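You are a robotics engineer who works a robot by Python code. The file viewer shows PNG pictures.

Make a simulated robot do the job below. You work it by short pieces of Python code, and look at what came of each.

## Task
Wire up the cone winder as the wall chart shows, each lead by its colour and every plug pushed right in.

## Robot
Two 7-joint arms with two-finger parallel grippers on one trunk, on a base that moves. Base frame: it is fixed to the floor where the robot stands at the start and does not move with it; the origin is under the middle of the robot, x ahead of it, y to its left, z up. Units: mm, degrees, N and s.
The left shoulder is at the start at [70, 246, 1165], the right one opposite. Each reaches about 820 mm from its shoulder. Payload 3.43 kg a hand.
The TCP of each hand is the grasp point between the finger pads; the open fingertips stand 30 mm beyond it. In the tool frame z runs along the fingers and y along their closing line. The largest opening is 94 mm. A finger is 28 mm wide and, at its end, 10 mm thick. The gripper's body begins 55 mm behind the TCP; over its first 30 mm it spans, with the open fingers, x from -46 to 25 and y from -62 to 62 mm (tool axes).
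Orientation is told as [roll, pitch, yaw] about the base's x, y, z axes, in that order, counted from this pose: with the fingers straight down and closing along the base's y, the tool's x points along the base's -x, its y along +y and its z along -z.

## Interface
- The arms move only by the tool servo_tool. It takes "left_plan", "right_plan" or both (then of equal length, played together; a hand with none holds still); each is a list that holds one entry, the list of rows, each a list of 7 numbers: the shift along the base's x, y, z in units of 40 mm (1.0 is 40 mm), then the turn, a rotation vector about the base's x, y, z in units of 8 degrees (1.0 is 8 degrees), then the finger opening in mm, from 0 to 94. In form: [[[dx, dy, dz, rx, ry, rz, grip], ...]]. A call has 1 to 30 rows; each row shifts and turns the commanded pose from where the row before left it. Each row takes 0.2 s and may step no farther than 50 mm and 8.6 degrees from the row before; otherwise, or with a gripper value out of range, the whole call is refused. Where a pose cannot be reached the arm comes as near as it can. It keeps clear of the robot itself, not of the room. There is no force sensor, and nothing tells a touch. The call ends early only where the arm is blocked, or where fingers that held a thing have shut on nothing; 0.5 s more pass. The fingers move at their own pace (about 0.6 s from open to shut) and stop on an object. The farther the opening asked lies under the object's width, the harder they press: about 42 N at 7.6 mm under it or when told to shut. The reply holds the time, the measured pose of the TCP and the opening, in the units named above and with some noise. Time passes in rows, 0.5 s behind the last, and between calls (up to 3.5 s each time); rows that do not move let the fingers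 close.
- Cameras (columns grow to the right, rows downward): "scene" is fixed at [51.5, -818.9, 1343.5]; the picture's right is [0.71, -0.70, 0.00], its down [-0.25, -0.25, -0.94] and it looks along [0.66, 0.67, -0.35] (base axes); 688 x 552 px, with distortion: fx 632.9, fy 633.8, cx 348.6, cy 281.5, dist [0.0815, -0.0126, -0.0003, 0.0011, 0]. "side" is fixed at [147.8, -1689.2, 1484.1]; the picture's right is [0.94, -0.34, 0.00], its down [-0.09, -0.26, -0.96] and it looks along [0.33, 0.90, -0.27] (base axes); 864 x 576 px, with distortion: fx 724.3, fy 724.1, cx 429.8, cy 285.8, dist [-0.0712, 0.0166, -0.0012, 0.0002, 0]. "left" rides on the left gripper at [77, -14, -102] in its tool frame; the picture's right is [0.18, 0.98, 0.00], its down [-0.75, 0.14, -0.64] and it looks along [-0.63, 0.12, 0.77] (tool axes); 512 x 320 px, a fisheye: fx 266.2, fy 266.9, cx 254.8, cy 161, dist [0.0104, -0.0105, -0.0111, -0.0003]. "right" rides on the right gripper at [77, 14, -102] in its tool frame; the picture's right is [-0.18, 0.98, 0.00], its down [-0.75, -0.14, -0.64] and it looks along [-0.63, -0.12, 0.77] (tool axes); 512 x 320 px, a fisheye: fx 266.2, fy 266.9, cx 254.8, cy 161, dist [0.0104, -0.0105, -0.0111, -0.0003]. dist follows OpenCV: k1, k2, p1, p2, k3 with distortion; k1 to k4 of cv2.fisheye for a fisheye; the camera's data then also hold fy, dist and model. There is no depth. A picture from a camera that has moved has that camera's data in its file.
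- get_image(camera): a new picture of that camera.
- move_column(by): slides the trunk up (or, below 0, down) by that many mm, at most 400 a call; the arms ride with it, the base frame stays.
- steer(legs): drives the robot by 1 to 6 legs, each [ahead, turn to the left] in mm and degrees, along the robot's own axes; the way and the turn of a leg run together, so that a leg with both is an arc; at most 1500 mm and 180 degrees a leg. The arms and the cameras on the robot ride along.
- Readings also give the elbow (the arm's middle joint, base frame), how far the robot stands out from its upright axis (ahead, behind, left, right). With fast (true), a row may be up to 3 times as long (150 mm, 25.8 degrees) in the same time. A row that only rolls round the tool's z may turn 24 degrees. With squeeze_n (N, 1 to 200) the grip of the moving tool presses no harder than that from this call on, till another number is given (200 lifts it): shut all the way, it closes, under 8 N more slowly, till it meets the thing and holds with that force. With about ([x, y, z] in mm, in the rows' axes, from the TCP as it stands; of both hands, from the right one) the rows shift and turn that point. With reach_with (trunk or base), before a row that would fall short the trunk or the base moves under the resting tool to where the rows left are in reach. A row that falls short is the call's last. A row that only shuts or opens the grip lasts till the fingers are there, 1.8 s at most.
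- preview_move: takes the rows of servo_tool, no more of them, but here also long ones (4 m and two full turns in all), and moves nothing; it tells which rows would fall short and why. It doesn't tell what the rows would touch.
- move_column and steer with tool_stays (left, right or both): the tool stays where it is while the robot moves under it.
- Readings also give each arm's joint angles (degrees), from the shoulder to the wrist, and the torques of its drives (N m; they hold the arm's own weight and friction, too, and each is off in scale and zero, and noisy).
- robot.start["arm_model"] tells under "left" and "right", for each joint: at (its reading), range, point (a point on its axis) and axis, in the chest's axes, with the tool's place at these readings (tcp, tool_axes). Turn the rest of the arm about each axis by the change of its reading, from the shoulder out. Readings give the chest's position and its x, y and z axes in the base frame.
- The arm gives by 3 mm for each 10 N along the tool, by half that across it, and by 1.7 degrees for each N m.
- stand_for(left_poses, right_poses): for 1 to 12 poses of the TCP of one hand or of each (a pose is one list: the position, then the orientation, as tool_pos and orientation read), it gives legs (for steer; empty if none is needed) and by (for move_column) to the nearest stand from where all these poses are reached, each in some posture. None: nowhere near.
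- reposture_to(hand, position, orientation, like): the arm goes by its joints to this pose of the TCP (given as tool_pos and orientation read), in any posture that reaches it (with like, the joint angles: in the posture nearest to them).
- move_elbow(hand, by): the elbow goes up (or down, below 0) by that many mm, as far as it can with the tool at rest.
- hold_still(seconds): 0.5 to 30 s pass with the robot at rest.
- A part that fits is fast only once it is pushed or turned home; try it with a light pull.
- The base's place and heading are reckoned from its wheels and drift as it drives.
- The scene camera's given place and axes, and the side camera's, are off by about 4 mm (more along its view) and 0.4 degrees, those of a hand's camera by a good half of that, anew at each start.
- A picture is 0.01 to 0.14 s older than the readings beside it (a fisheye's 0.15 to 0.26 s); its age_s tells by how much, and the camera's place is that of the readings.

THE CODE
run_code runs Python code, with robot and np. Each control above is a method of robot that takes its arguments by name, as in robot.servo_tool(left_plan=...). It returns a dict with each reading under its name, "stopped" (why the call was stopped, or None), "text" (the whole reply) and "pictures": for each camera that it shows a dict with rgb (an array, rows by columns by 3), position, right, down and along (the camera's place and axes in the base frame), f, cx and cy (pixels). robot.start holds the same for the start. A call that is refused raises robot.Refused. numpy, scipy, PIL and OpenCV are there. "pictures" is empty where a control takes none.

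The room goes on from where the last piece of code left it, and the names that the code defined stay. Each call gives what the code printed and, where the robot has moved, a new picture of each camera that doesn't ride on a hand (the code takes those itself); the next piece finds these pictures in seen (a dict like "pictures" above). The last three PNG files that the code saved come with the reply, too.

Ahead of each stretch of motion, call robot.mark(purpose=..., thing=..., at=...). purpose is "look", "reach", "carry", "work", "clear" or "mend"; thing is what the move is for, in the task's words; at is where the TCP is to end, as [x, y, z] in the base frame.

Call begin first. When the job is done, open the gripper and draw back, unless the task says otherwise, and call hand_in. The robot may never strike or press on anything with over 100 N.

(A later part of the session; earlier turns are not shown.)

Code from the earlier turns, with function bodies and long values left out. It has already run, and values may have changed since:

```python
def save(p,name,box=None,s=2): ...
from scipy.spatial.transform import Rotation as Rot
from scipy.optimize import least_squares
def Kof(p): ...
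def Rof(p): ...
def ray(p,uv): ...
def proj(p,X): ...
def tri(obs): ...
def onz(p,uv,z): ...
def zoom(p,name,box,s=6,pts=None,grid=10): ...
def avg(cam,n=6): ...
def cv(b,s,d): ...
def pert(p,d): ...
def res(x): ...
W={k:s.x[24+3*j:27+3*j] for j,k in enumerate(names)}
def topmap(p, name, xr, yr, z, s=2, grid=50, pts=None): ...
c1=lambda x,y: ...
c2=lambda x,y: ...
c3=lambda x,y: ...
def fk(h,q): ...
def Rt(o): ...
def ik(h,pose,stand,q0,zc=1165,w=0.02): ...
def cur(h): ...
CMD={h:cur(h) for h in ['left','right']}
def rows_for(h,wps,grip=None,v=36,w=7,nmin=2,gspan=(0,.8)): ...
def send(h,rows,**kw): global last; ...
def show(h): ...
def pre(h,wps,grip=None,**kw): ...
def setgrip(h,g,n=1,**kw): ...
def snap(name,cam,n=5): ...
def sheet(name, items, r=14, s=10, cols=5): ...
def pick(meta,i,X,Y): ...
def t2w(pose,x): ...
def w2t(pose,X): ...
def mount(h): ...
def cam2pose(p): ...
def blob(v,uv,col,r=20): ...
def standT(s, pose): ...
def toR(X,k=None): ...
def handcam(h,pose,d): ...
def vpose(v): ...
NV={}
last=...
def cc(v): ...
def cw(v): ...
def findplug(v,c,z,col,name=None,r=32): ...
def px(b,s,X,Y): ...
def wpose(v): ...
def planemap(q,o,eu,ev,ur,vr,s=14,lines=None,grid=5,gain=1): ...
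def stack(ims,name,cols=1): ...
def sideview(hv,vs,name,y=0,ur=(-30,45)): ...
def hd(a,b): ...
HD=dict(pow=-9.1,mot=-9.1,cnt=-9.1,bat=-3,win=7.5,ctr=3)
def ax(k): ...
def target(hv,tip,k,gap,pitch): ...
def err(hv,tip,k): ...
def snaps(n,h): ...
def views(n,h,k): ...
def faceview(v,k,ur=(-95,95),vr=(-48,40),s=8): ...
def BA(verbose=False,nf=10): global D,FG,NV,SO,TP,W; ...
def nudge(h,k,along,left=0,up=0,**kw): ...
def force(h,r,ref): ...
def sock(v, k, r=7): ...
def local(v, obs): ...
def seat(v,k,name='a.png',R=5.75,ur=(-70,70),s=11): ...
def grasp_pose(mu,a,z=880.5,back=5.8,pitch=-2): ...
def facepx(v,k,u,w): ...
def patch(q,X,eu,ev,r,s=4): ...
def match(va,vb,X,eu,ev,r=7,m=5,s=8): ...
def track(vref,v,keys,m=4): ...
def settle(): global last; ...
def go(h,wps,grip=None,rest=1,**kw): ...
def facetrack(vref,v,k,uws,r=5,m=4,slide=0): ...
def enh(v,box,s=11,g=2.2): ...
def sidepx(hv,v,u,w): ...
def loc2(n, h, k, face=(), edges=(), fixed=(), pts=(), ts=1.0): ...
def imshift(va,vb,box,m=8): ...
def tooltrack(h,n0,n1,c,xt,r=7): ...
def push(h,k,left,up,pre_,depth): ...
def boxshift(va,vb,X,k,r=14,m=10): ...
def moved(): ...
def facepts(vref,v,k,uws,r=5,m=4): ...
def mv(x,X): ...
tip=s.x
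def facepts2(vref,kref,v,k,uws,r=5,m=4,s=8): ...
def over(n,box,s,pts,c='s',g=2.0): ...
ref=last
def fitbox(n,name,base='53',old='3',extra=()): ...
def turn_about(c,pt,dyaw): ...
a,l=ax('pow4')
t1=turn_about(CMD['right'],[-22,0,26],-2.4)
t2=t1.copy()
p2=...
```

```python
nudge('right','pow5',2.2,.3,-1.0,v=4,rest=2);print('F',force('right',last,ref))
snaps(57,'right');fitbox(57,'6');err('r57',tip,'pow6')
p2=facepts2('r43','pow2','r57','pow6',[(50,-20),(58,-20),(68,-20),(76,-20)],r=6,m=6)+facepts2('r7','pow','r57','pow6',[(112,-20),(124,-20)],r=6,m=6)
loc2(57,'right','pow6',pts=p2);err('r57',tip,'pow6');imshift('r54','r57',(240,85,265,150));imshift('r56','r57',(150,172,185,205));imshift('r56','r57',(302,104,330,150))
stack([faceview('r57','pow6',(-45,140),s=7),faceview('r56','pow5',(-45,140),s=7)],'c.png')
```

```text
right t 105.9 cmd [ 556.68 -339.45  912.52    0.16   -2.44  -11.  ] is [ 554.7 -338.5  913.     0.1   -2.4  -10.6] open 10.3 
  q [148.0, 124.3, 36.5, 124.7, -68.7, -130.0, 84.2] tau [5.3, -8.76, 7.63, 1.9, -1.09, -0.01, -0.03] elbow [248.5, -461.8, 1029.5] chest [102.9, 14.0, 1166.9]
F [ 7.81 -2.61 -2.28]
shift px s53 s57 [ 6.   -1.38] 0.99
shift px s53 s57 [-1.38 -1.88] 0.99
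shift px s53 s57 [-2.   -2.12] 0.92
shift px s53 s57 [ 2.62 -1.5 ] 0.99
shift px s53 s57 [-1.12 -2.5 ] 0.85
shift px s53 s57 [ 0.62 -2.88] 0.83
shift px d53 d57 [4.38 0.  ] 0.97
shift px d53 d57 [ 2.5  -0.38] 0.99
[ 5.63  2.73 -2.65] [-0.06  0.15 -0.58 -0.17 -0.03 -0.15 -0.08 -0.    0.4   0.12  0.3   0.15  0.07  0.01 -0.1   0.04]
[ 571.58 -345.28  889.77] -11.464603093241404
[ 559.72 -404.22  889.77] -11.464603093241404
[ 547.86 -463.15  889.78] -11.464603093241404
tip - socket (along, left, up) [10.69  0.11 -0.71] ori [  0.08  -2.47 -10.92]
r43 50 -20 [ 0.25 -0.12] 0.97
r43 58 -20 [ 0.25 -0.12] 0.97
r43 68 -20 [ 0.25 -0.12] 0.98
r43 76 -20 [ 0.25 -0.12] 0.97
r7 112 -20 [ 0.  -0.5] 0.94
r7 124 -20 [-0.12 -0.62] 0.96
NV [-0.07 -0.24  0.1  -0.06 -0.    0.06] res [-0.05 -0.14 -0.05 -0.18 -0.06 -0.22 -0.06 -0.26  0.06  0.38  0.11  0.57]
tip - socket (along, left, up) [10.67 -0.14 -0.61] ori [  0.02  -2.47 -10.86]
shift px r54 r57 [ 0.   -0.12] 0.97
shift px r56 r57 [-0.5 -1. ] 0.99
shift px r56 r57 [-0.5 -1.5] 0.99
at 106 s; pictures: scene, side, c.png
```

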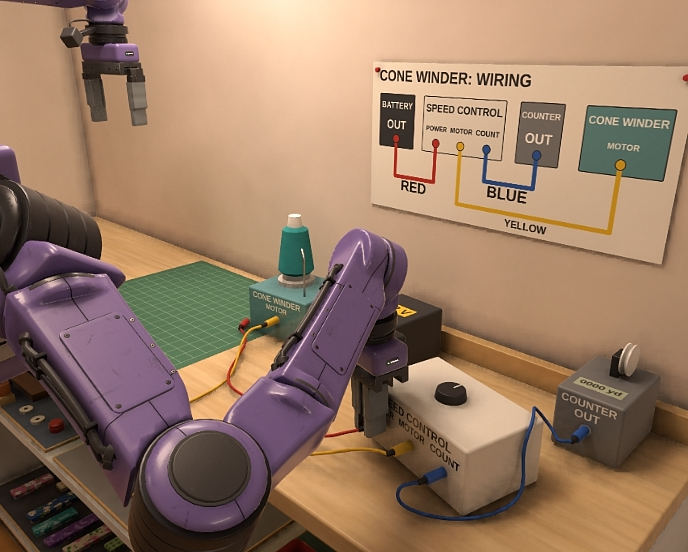

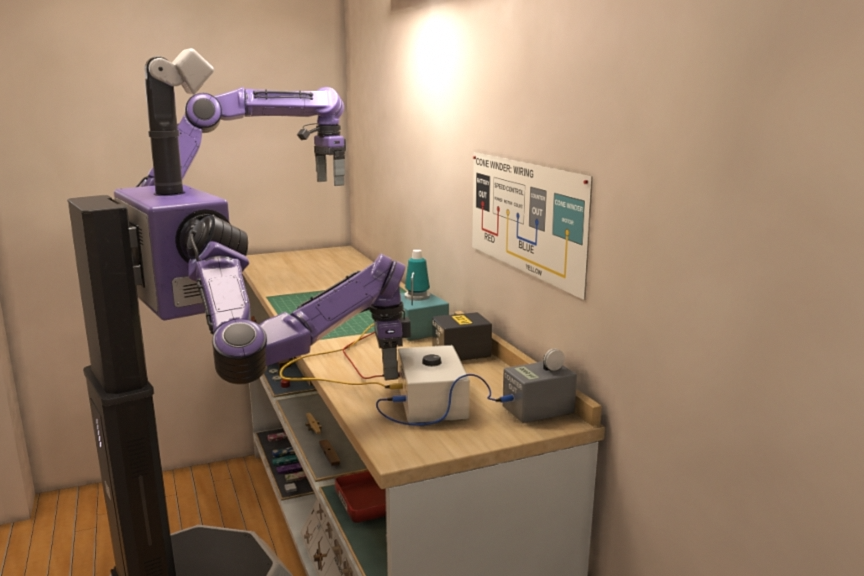

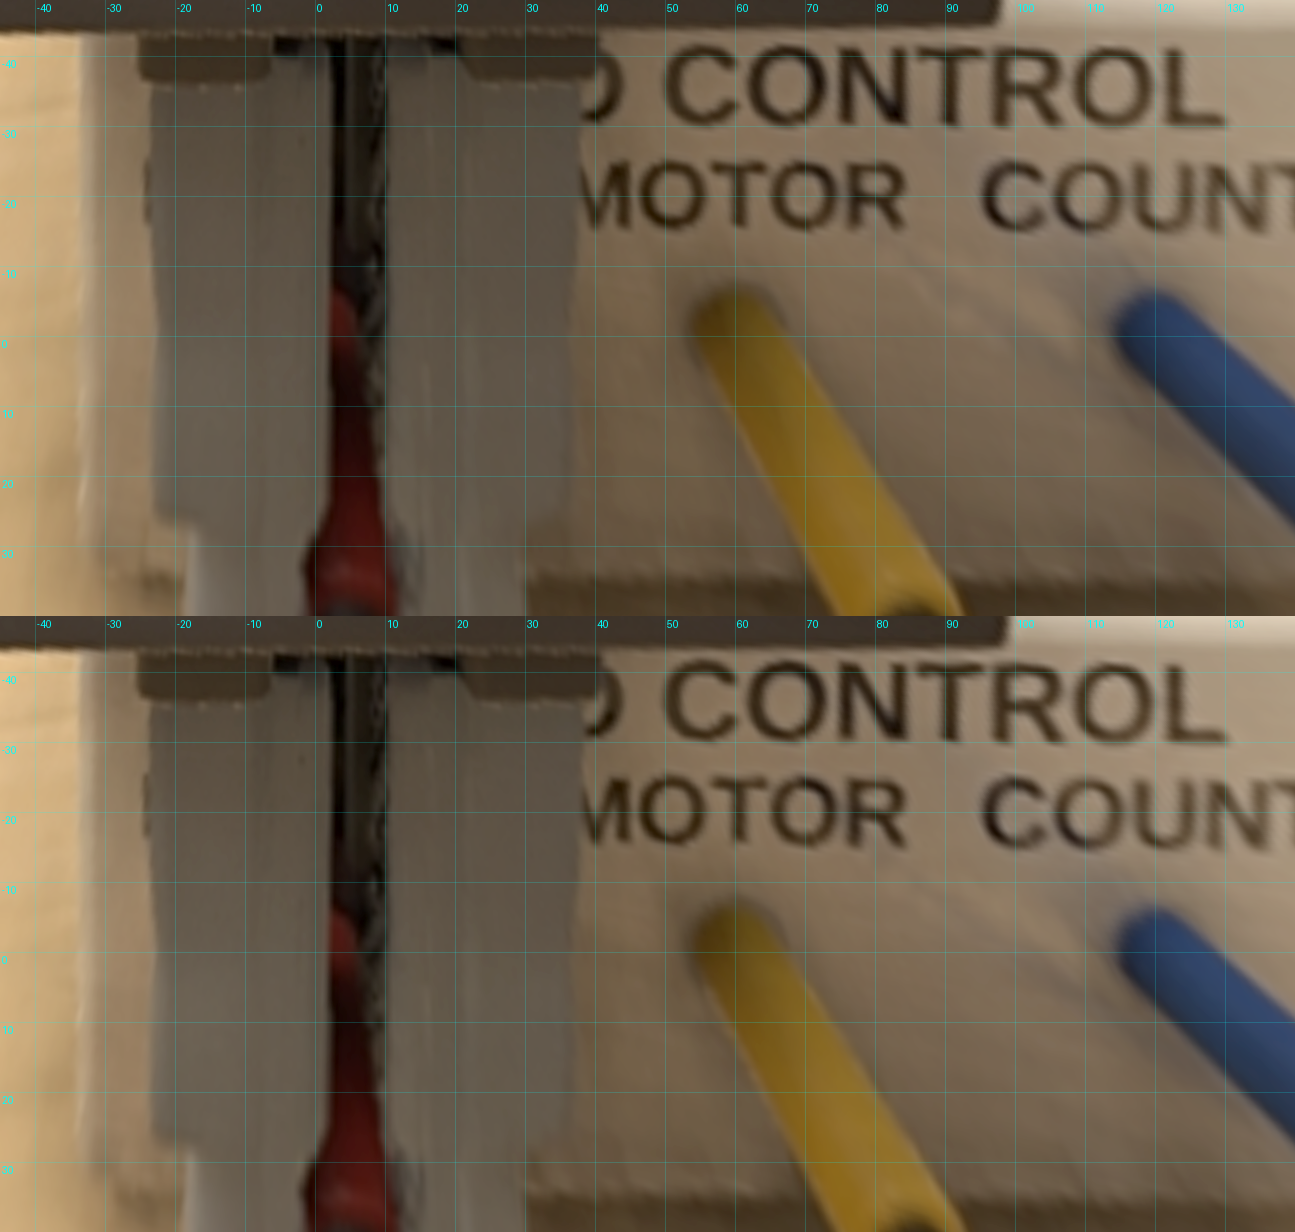

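```python
a,l=ax('pow6')
t1=turn_about(CMD['right'],[-22,0,26],-.9);t1[:3]+=l*.6+a*2.3+[0,0,-.3]
go('right',[t1],v=4,w=3,rest=2);print('F',force('right',last,ref))
snaps(58,'right');fitbox(58,'7');err('r58',tip,'pow7')
p2=facepts2('r43','pow2','r58','pow7',[(50,-20),(58,-20),(68,-20),(76,-20)],r=6,m=6)+facepts2('r7','pow','r58','pow7',[(112,-20),(124,-20)],r=6,m=6)
loc2(58,'right','pow7',pts=p2);err('r58',tip,'pow7');imshift('r54','r58',(240,85,265,150));imshift('r57','r58',(150,172,185,205));imshift('r57','r58',(302,104,330,150))
stack([faceview('r58','pow7',(-45,140),s=7),faceview('r57','pow6',(-45,140),s=7)],'c.png')
```

```text
right t 107.0 cmd [ 559.12 -338.96  912.22    0.16   -2.44  -11.9 ] is [ 557.9 -338.3  914.8    0.2   -2.4  -11.8] open 10.3 
  q [148.2, 123.8, 36.1, 124.2, -68.9, -129.4, 85.0] tau [4.53, -9.58, 7.43, 1.31, -1.39, -0.05, -0.01] elbow [244.9, -462.3, 1027.2] chest [102.5, 14.5, 1164.0]
F [ 9.48 -3.5  -4.26]
shift px s53 s58 [ 7.38 -1.38] 0.99
shift px s53 s58 [-1.25 -2.12] 0.98
shift px s53 s58 [-1.88 -2.38] 0.92
shift px s53 s58 [ 3.38 -1.62] 0.99
shift px s53 s58 [-1.   -2.88] 0.82
shift px s53 s58 [ 1.   -3.25] 0.79
shift px d53 d58 [5.25 0.  ] 0.97
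shift px d53 d58 [ 3.   -0.38] 0.99
[ 6.72  2.75 -3.1 ] [-0.11  0.03 -0.63 -0.14 -0.11 -0.15 -0.04 -0.03  0.55  0.21  0.45  0.17  0.08  0.07 -0.06  0.05]
[ 573.14 -345.36  889.77] -11.913938719736956
[ 560.82 -404.2   889.77] -11.913938719736956
[ 548.49 -463.03  889.78] -11.913938719736956
tip - socket (along, left, up) [10.88 -0.27 -0.1 ] ori [  0.19  -2.46 -12.02]
r43 50 -20 [-0.12  0.38] 0.97
r43 58 -20 [-0.12  0.38] 0.96
r43 68 -20 [-0.25  0.38] 0.97
r43 76 -20 [-0.38  0.25] 0.96
r7 112 -20 [-0.88 -0.38] 0.94
r7 124 -20 [-1.12 -0.5 ] 0.96
NV [ 0.12  0.02 -0.53 -0.06  0.01  0.14] res [-0.25 -0.33 -0.3  -0.39 -0.01 -0.5   0.15 -0.29  0.21  0.76  0.37  0.87]
tip - socket (along, left, up) [10.99 -0.19 -0.63] ori [  0.13  -2.45 -11.88]
shift px r54 r58 [ 0.   -0.12] 0.97
shift px r57 r58 [0.12 0.5 ] 0.99
shift px r57 r58 [-0.12 -0.62] 0.99
at 107 s; pictures: scene, side, c.png
```

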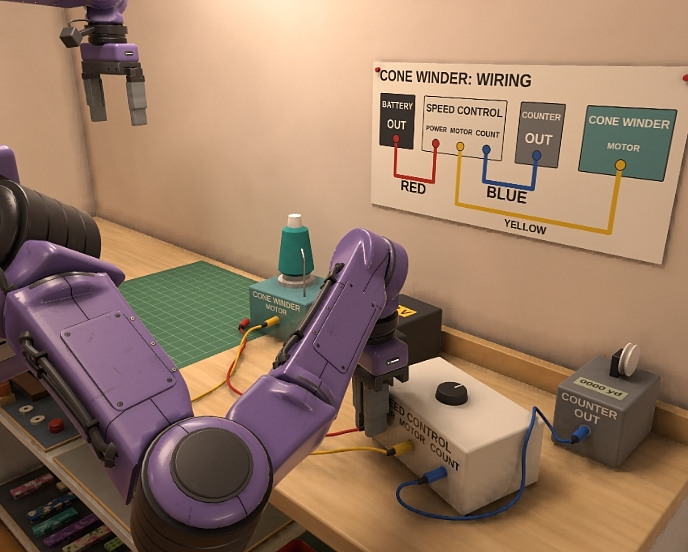

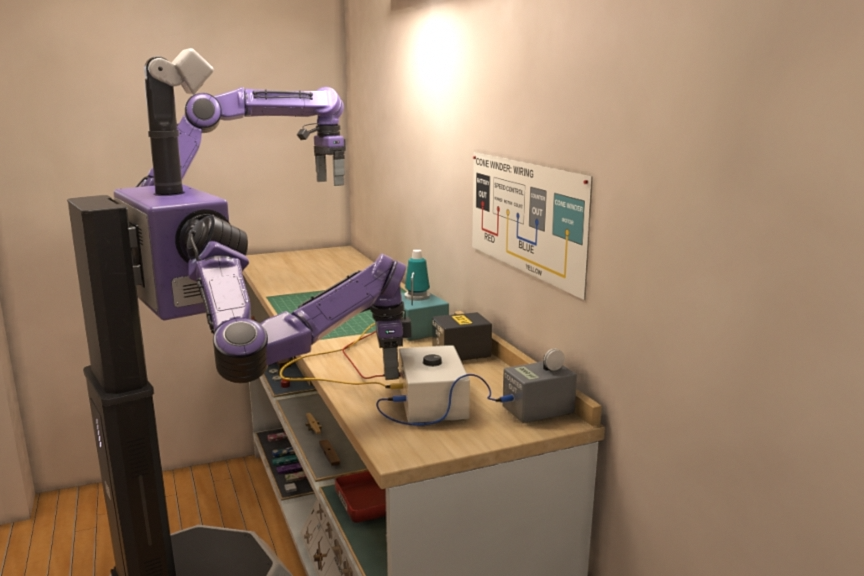

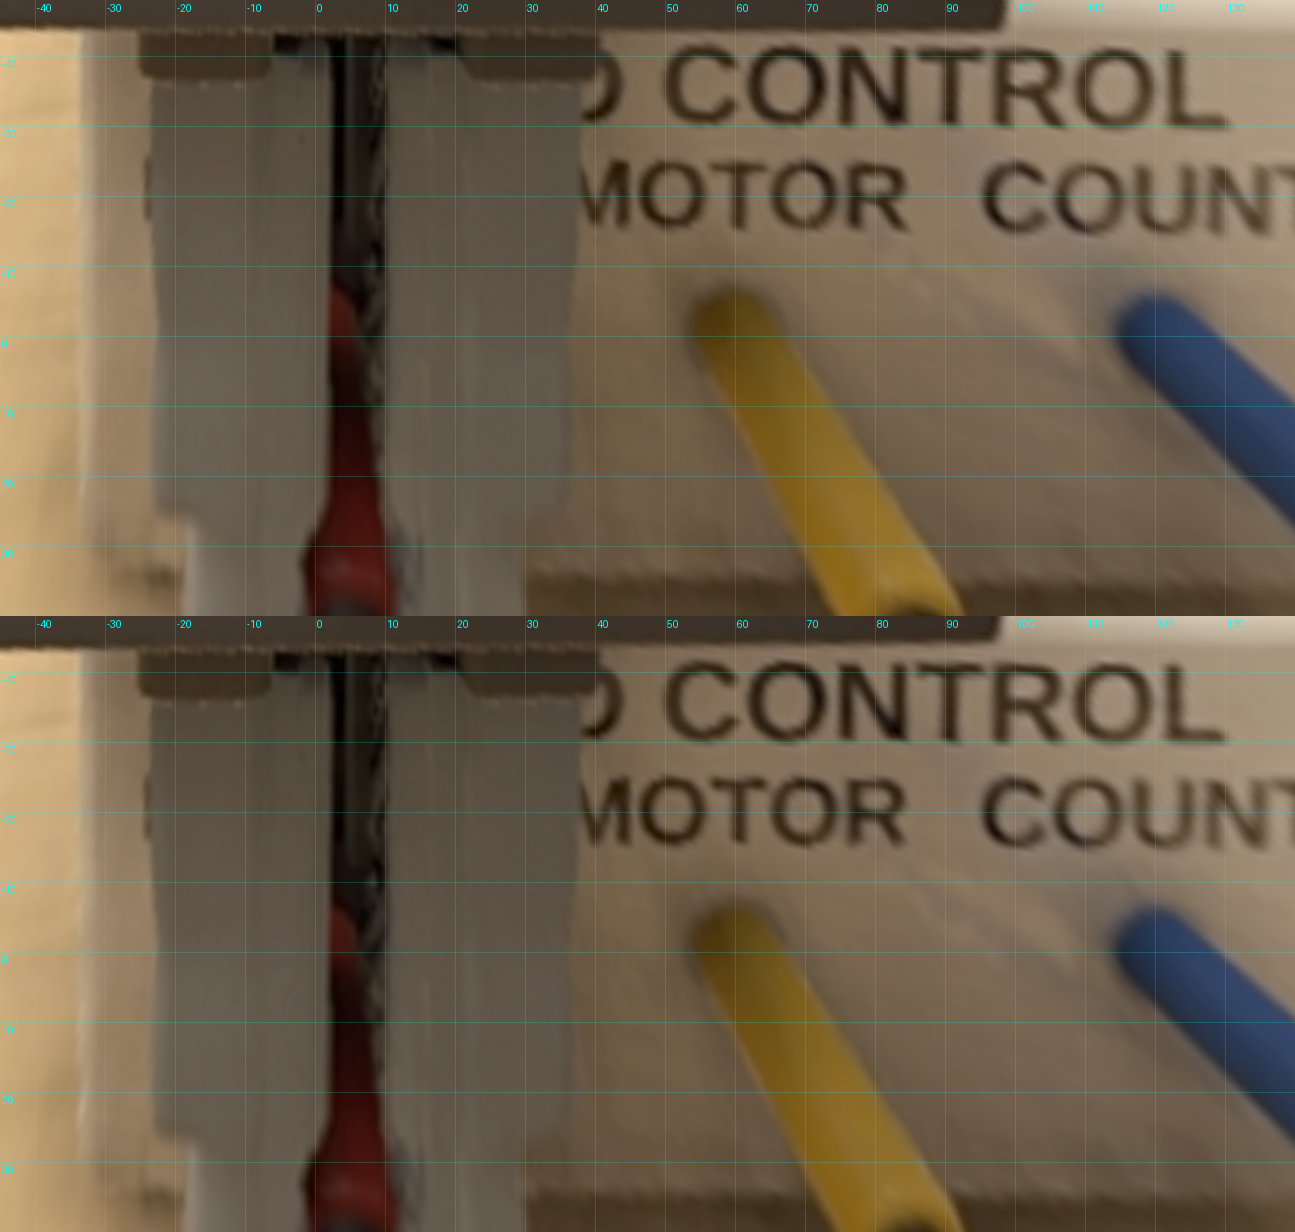

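```python
a,l=ax('pow7');robot.mark(purpose='work',thing='light pull on the red plug in POWER',at=[float(x) for x in CMD['right'][:3]-4.6*a+[0,0,1.5]])
nudge('right','pow7',-4.6,.5,1.5,v=4,rest=2);print('F',force('right',last,ref))
snaps(59,'right');imshift('s58','s59',(428,350,450,368));err('r59',tip,'pow7')
p2=facepts2('r43','pow2','r59','pow7',[(50,-20),(58,-20),(68,-20),(76,-20)],r=6,m=6)+facepts2('r7','pow','r59','pow7',[(112,-20),(124,-20)],r=6,m=6)
loc2(59,'right','pow7',pts=p2);err('r59',tip,'pow7');imshift('r58','r59',(240,85,265,150));imshift('r58','r59',(150,172,185,205));imshift('r58','r59',(302,104,330,150))
stack([faceview('r59','pow7',(-45,140),s=7),faceview('r58','pow7',(-45,140),s=7)],'c.png')
snap('l59','left');zoom(cw('l59'),'a.png',(0,0,512,320),3);zoom(cw('s59'),'b.png',(190,270,310,400),9)
```

```text
right t 108.1 cmd [ 554.72 -337.52  913.72    0.16   -2.44  -11.9 ] is [ 557.9 -338.2  914.7    0.    -2.7  -11.8] open 10.3 
  q [147.6, 123.9, 36.6, 125.0, -69.1, -129.5, 85.5] tau [3.24, -7.89, 6.26, 3.58, 0.06, 0.16, -0.04] elbow [247.6, -464.3, 1030.4] chest [104.0, 12.6, 1165.0]
F [ 0.53  0.34 -1.09]
shift px s58 s59 [0. 0.] 1.0
tip - socket (along, left, up) [11.41  0.47 -0.13] ori [ -0.02  -2.66 -12.1 ]
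r43 50 -20 [1.12 1.12] 0.98
r43 58 -20 [1.12 1.12] 0.98
r43 68 -20 [1.12 1.12] 0.98
r43 76 -20 [1.12 1.12] 0.97
r7 112 -20 [1.   0.62] 0.94
r7 124 -20 [0.88 0.38] 0.96
NV [-0.71 -0.53 -0.51 -0.06  0.01  0.08] res [-0.36 -0.25 -0.21 -0.31 -0.04 -0.39  0.08 -0.44  0.19  0.47  0.21  0.9 ]
tip - socket (along, left, up) [10.82 -0.18 -0.65] ori [ -0.08  -2.66 -12.02]
shift px r58 r59 [0. 0.] 1.0
shift px r58 r59 [0.12 0.25] 0.99
shift px r58 r59 [-0.12 -0.5 ] 0.98
at 108 s; pictures: scene, side, c.png, a.png, b.png
```

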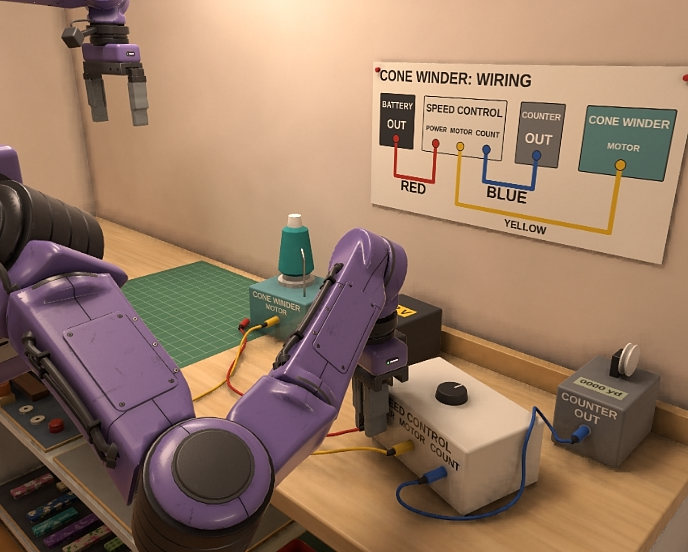

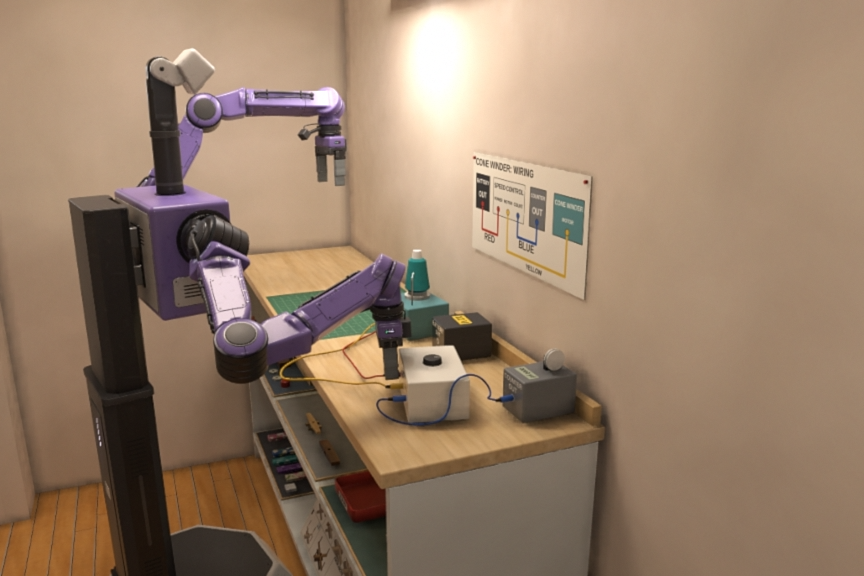

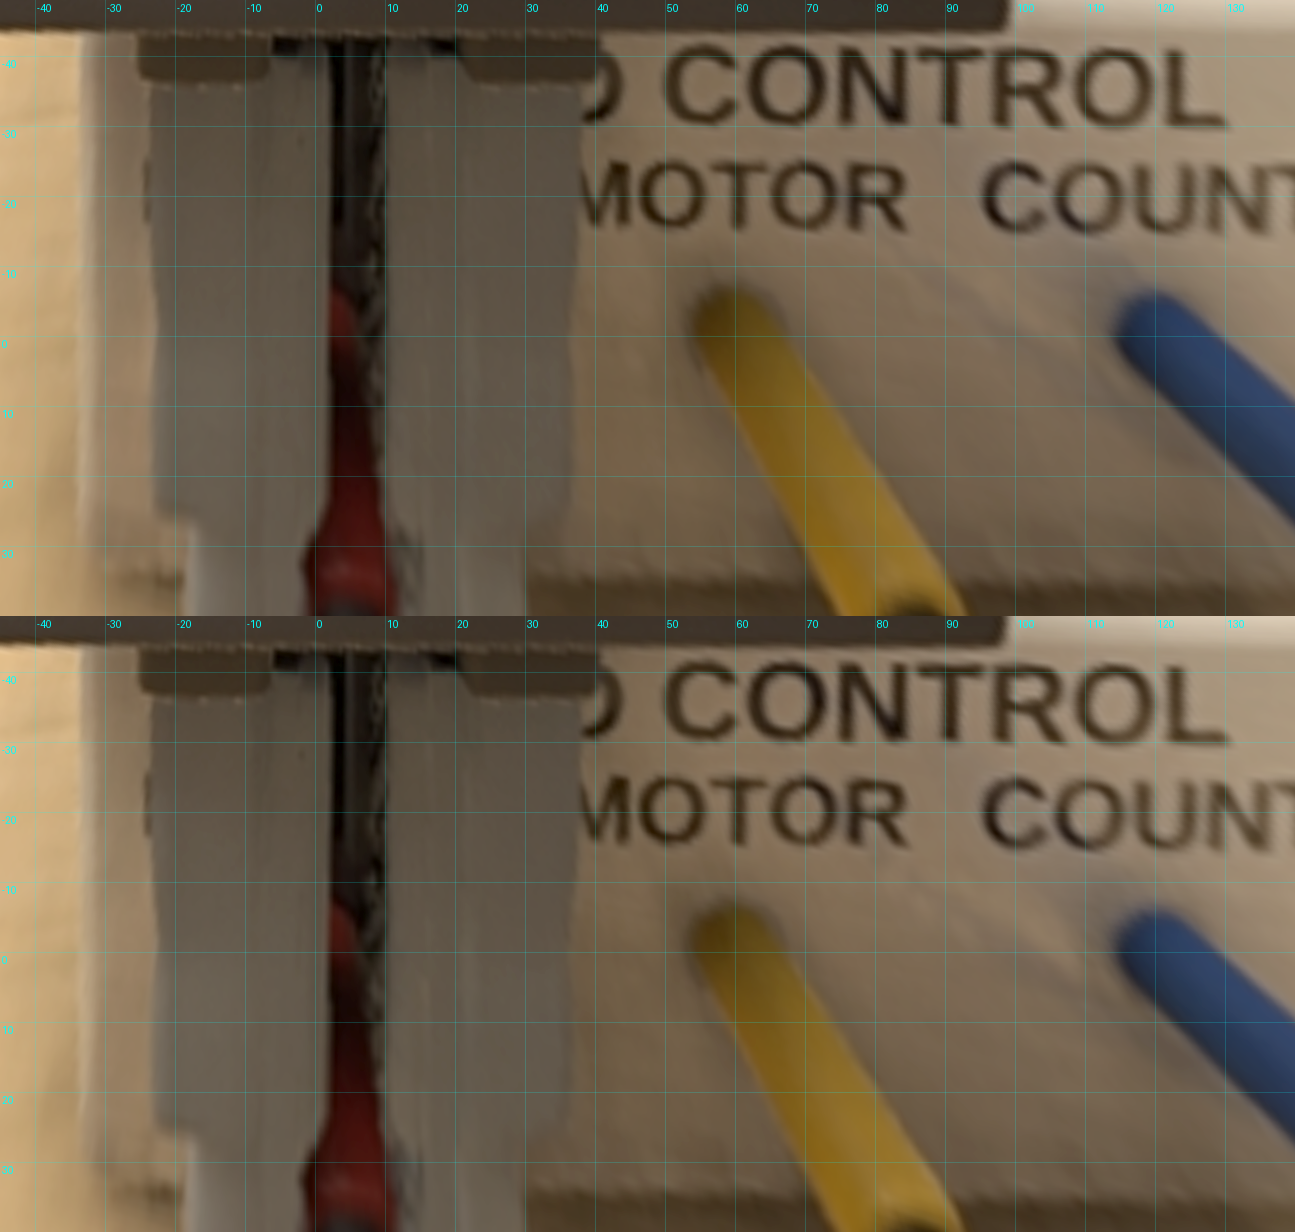

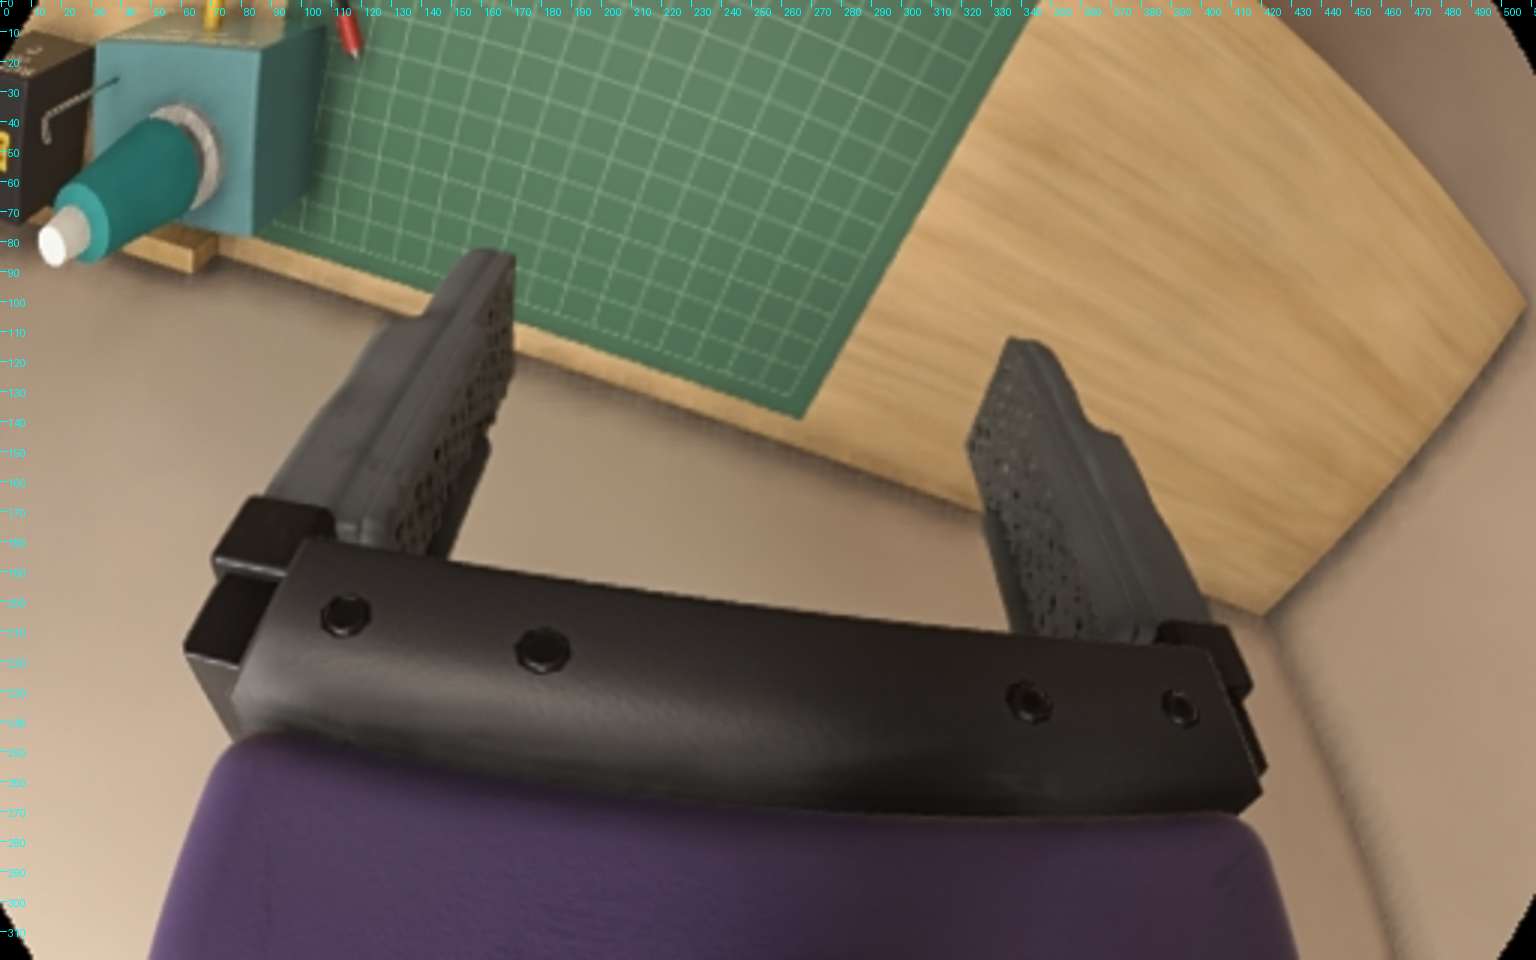

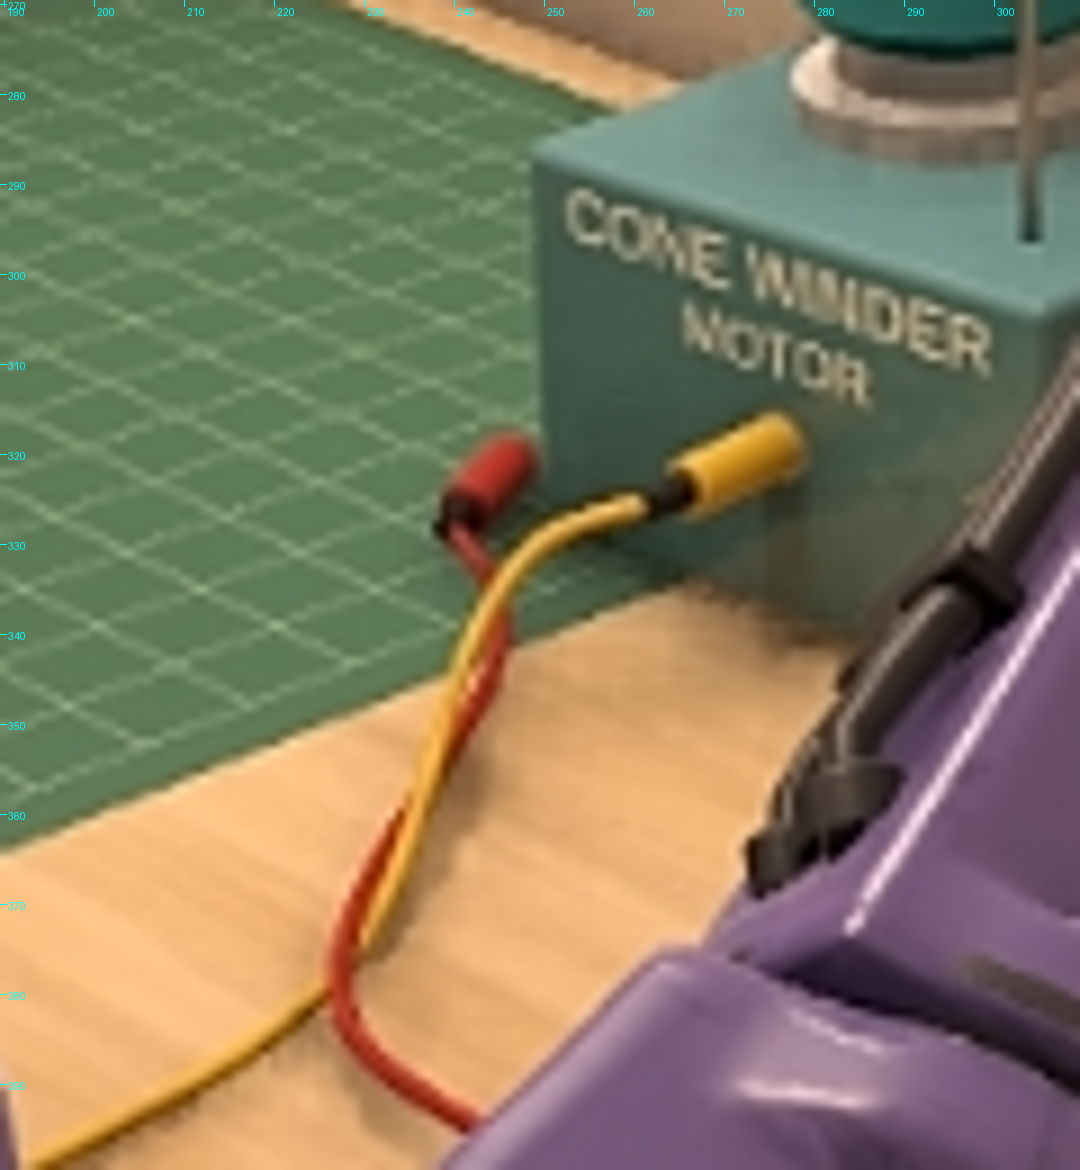

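```python
nudge('right','pow7',-1.2,0,.2,v=4,rest=1);print('F',force('right',last,ref))
snaps(60,'right');imshift('r59','r60',(240,85,265,150));imshift('r59','r60',(150,172,185,205));imshift('r59','r60',(302,104,330,150))
ql=cw('l59');qs=cw('s59')
zoom(ql,'a.png',(70,0,150,50),16)
topmap(ql,'b.png',(600,720),(30,150),856.5,8,grid=10)
topmap(qs,'c.png',(600,720),(30,150),856.5,8,grid=10)
```

```text
right t 108.8 cmd [ 553.55 -337.27  913.92    0.16   -2.44  -11.9 ] is [ 557.7 -338.2  914.6    0.    -3.   -11.8] open 10.3 
  q [147.2, 124.6, 37.2, 125.5, -69.5, -129.5, 85.3] tau [1.73, -6.58, 4.99, 3.41, 0.57, -0.22, -0.04] elbow [245.1, -461.7, 1027.2] chest [106.6, 13.2, 1165.5]
F [-5.32 -0.04 -2.18]
shift px r59 r60 [0. 0.] 1.0
shift px r59 r60 [0.12 0.12] 1.0
shift px r59 r60 [0. 0.] 1.0
at 109 s; pictures: scene, side, a.png, b.png, c.png
```

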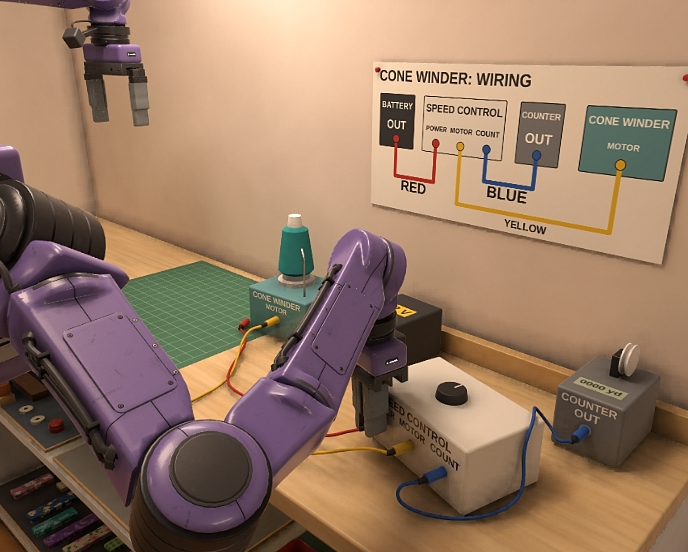

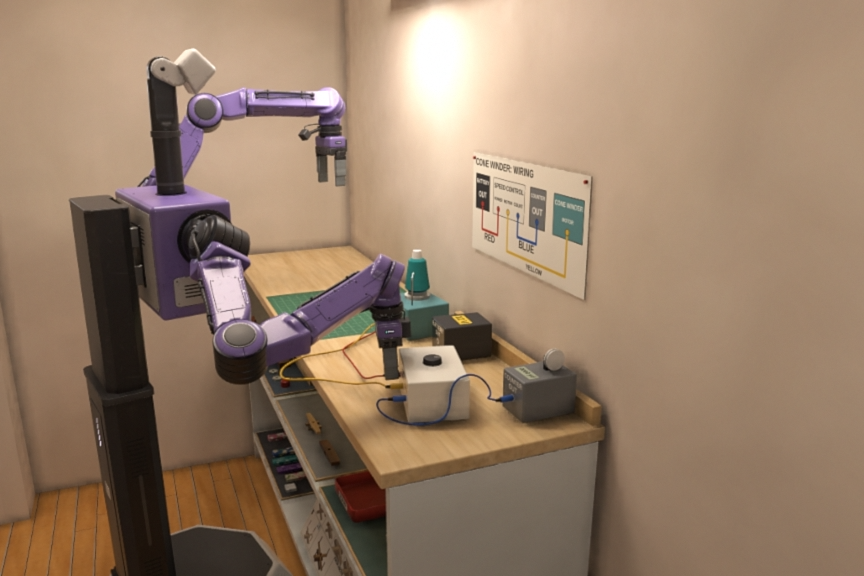

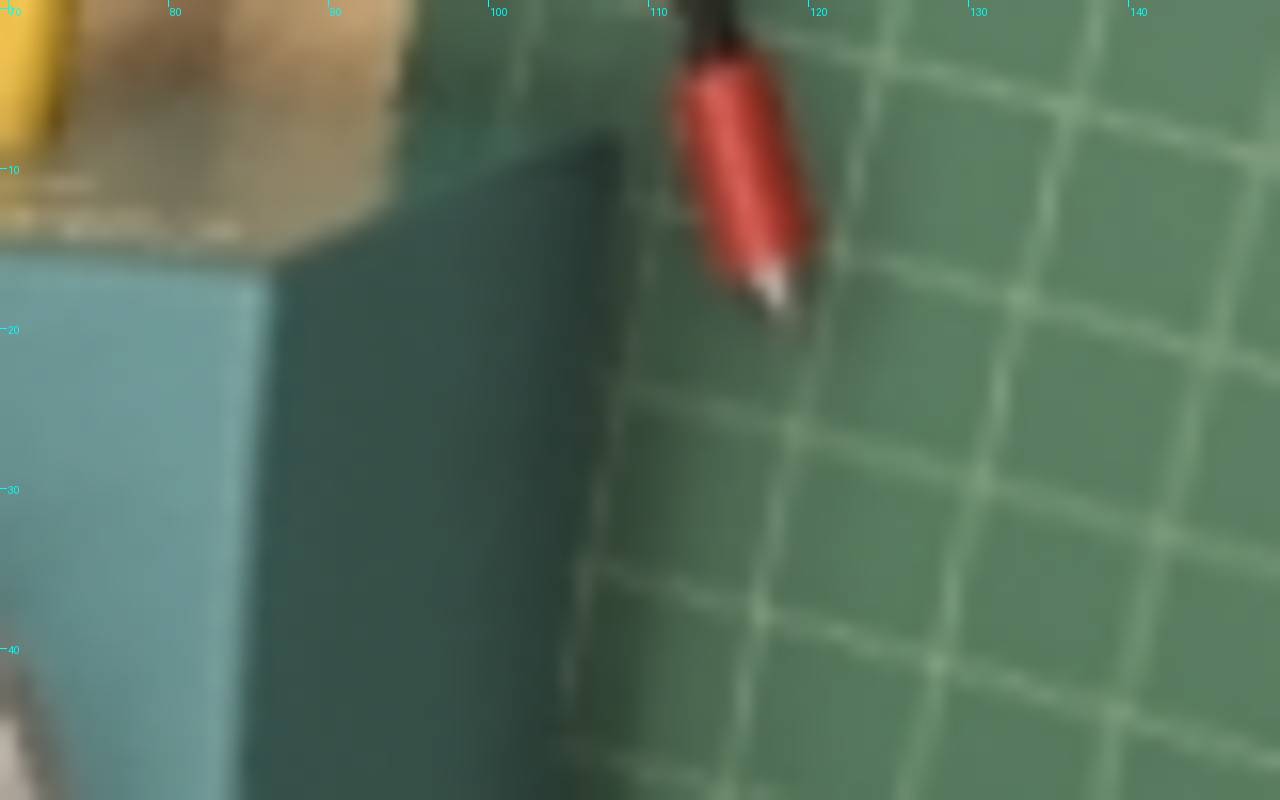

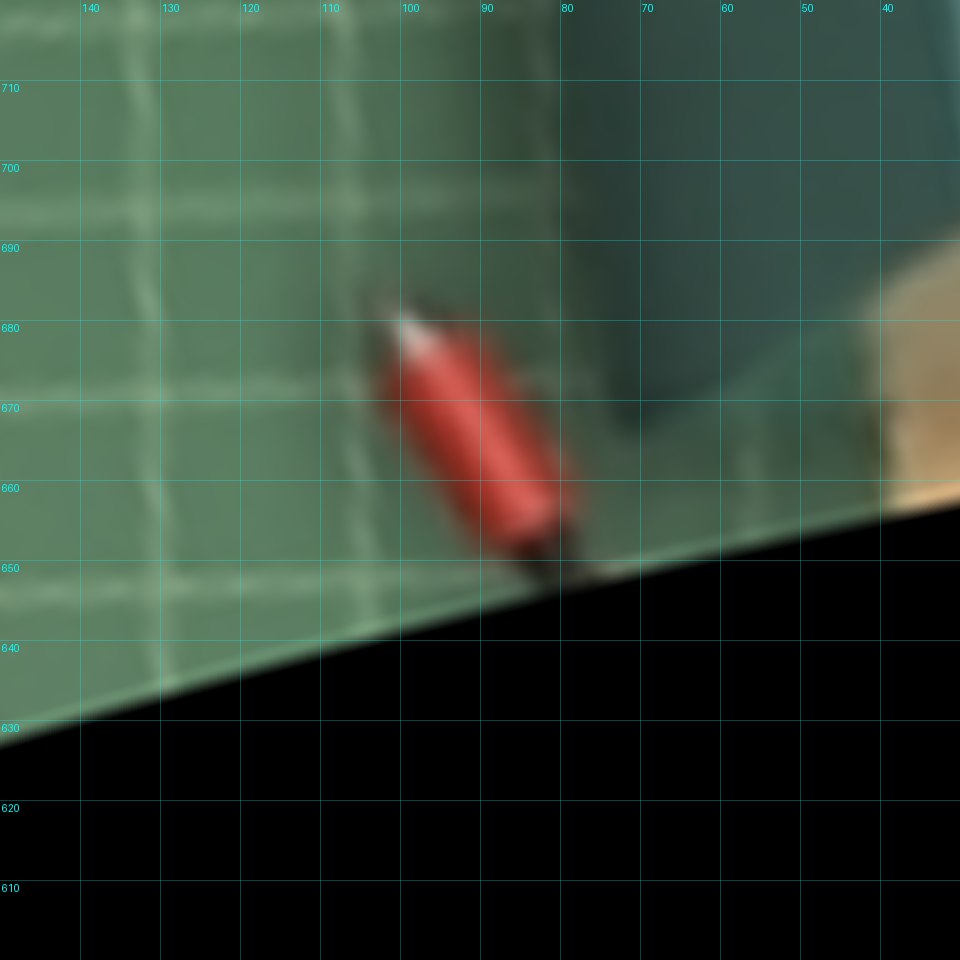

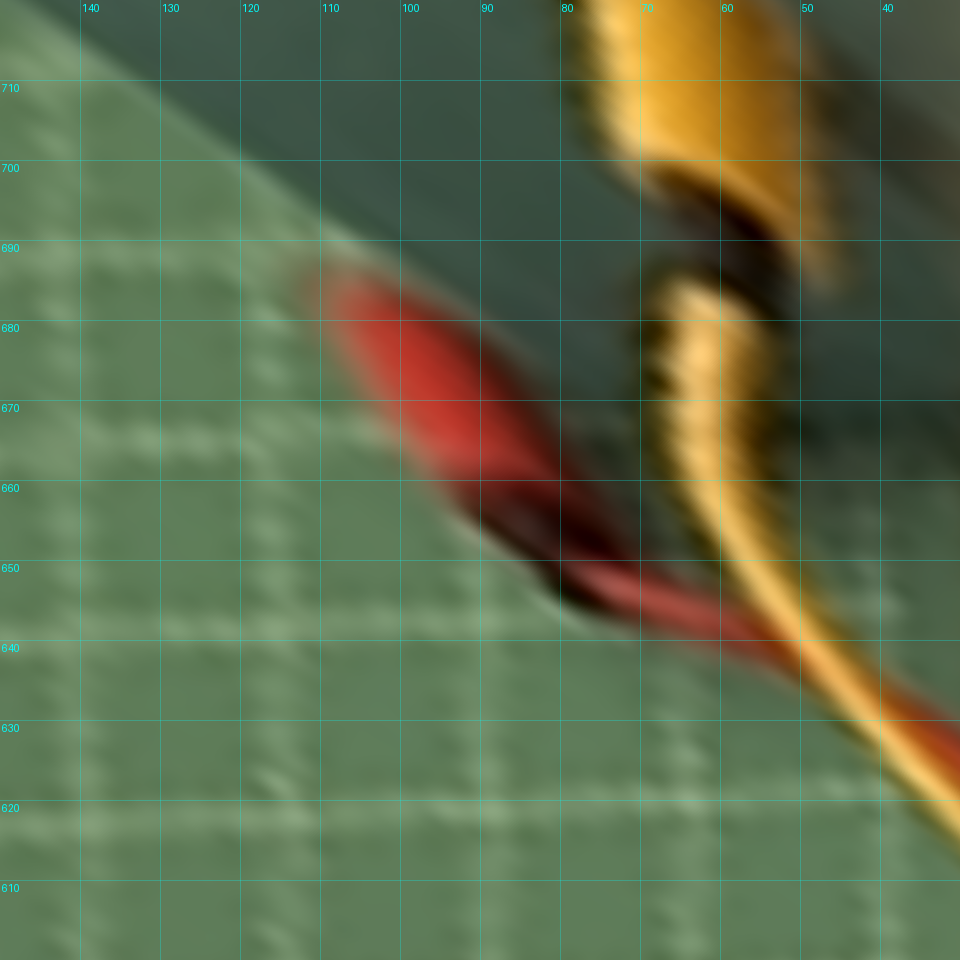

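```python
qs=cw('s60');qd=cw('d60')
pp=[(450,535),(480,565),(500,600),(505,650),(490,690),(455,745),(405,810),(365,880),(340,960),(345,1020),(400,1075),(470,1120)]
for p in pp: print(np.round(onz(qs,px((190,270),9,*p),853.5),1))
topmap(qs,'a.png',(400,760),(-260,160),853.5,2.6,grid=20)
zoom(qd,'b.png',(270,300,420,400),9)
```

```text
[649.2  80.3 853.5]
[645.1  64.2 853.5]
[638.4  47.9 853.5]
[625.7  28.6 853.5]
[613.3  16.2 853.5]
[595.    1.7 853.5]
[573.1 -13.7 853.5]
[552.4 -31.2 853.5]
[532.5 -52.7 853.5]
[521.2 -70.9 853.5]
[517.3 -92.9 853.5]
[ 517.1 -113.2  853.5]
at 109 s; pictures: a.png, b.png
```

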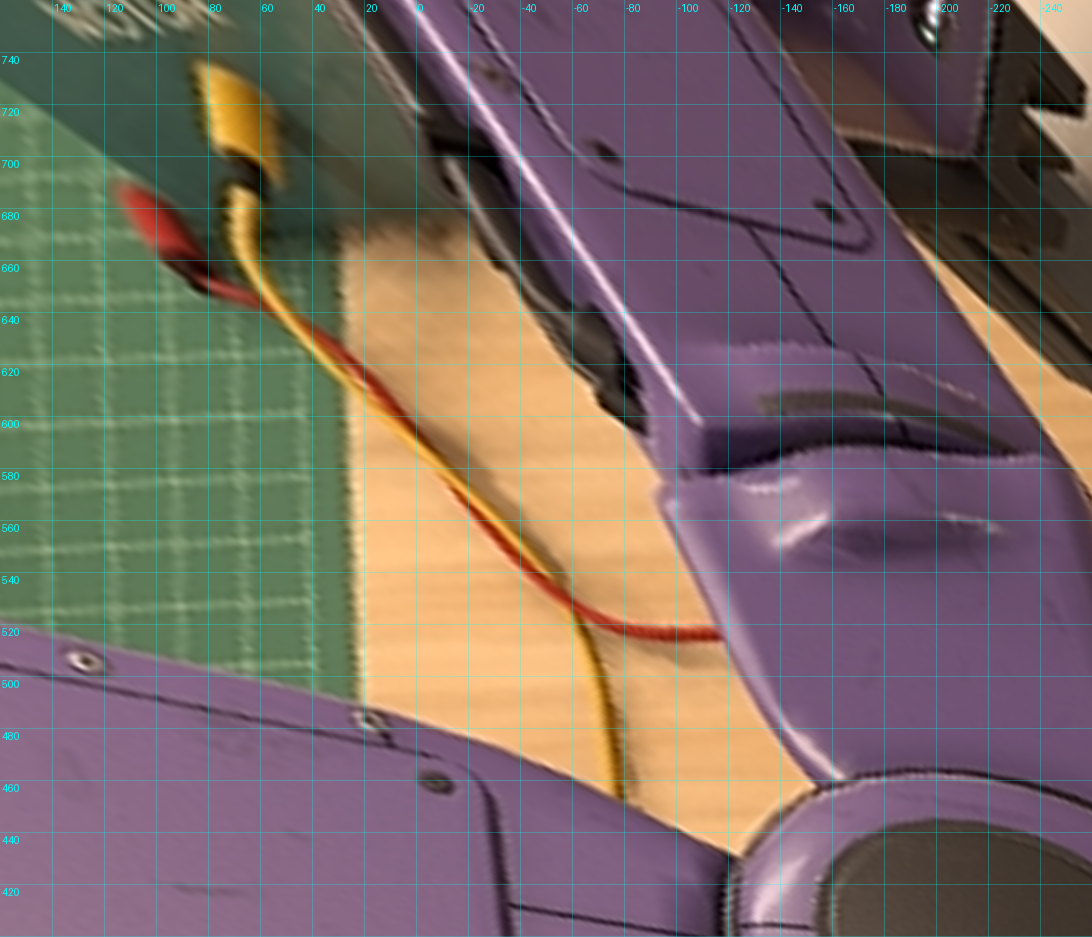

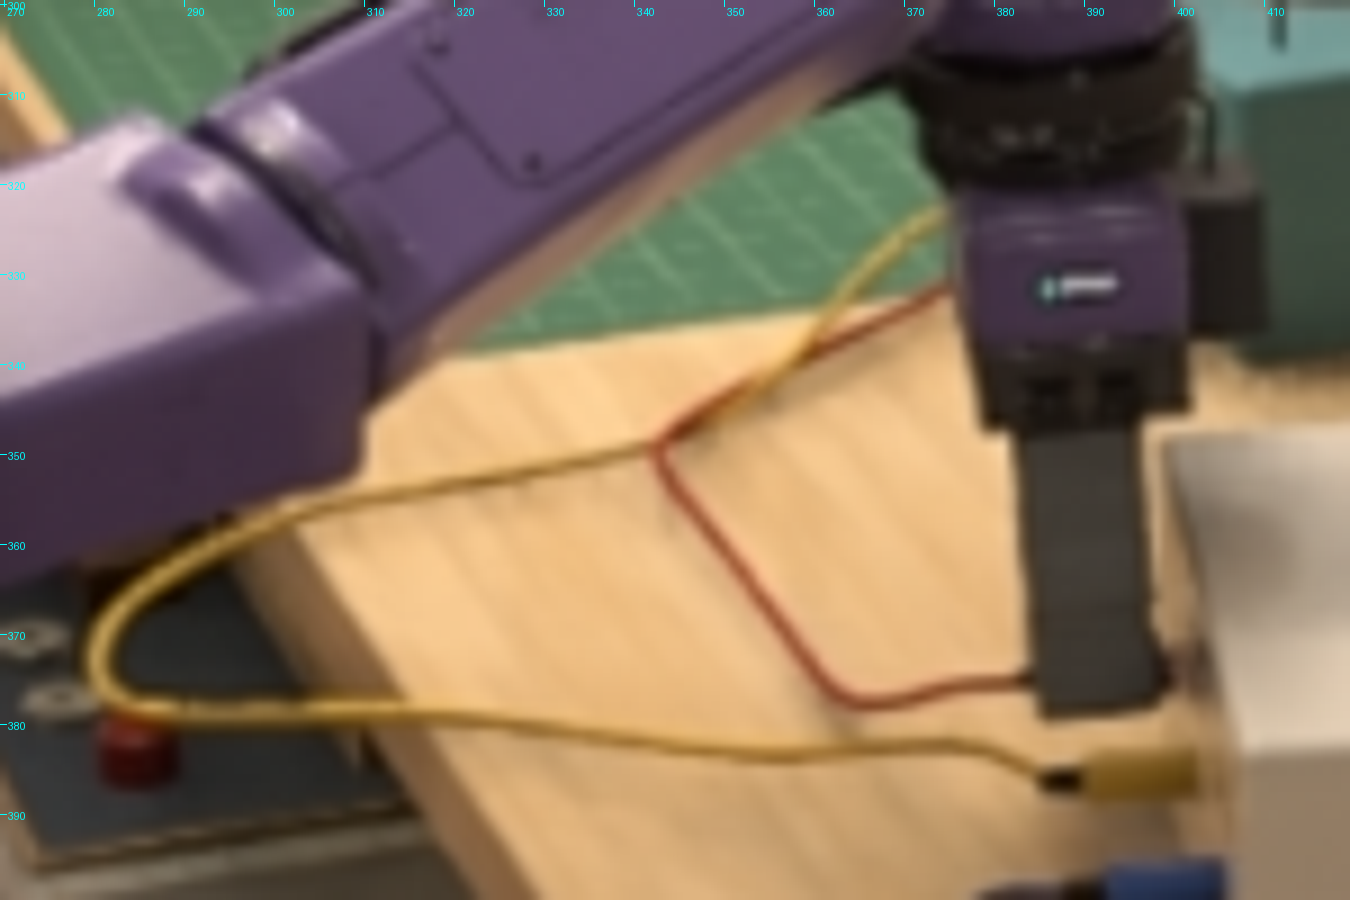

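```python
a,l=ax('pow7')
w1=CMD['right'].copy();w1[:3]+=-a*4+[0,0,20]
w2=CMD['right'].copy();w2[:3]+=-a*16+l*8+[0,0,60];w2[5]=-8
Pn=toR([634,41,854]);print(Pn)
hov=np.r_[Pn[0]-2-9,Pn[1]-9,935,-3,-8,60]
w3=np.r_[585,-60,985,-2,-7,48]
pre('right',[w1,w2,w3,hov,hov+[5,5,-50,0,0,0],[555,62,890,0,-6,20]][:4],16)
print(robot.start['arm_model']['right'].keys() if hasattr(robot.start['arm_model']['right'],'keys') else None)
print(Rt(hov[3:]))
print([ (j['range']) for j in robot.start['arm_model']['right']['joints']])
```

```text
[634.85  44.18 853.94]
16 every row is in reach
dict_keys(['at', 'range', 'point', 'axis', 'slides', 'tcp', 'tool_axes'])
[[-0.5  -0.86  0.11]
 [-0.86  0.51  0.09]
 [-0.14 -0.05 -0.99]]
Traceback (most recent call last):
  File "code91", line 10, in <module>
    print([ (j['range']) for j in robot.start['arm_model']['right']['joints']])
                                  ~~~~~~~~~~~~~~~~~~~~~~~~~~~~~~~~~^^^^^^^^^^
KeyError: 'joints'
at 109 s; pictures: scene, side
```

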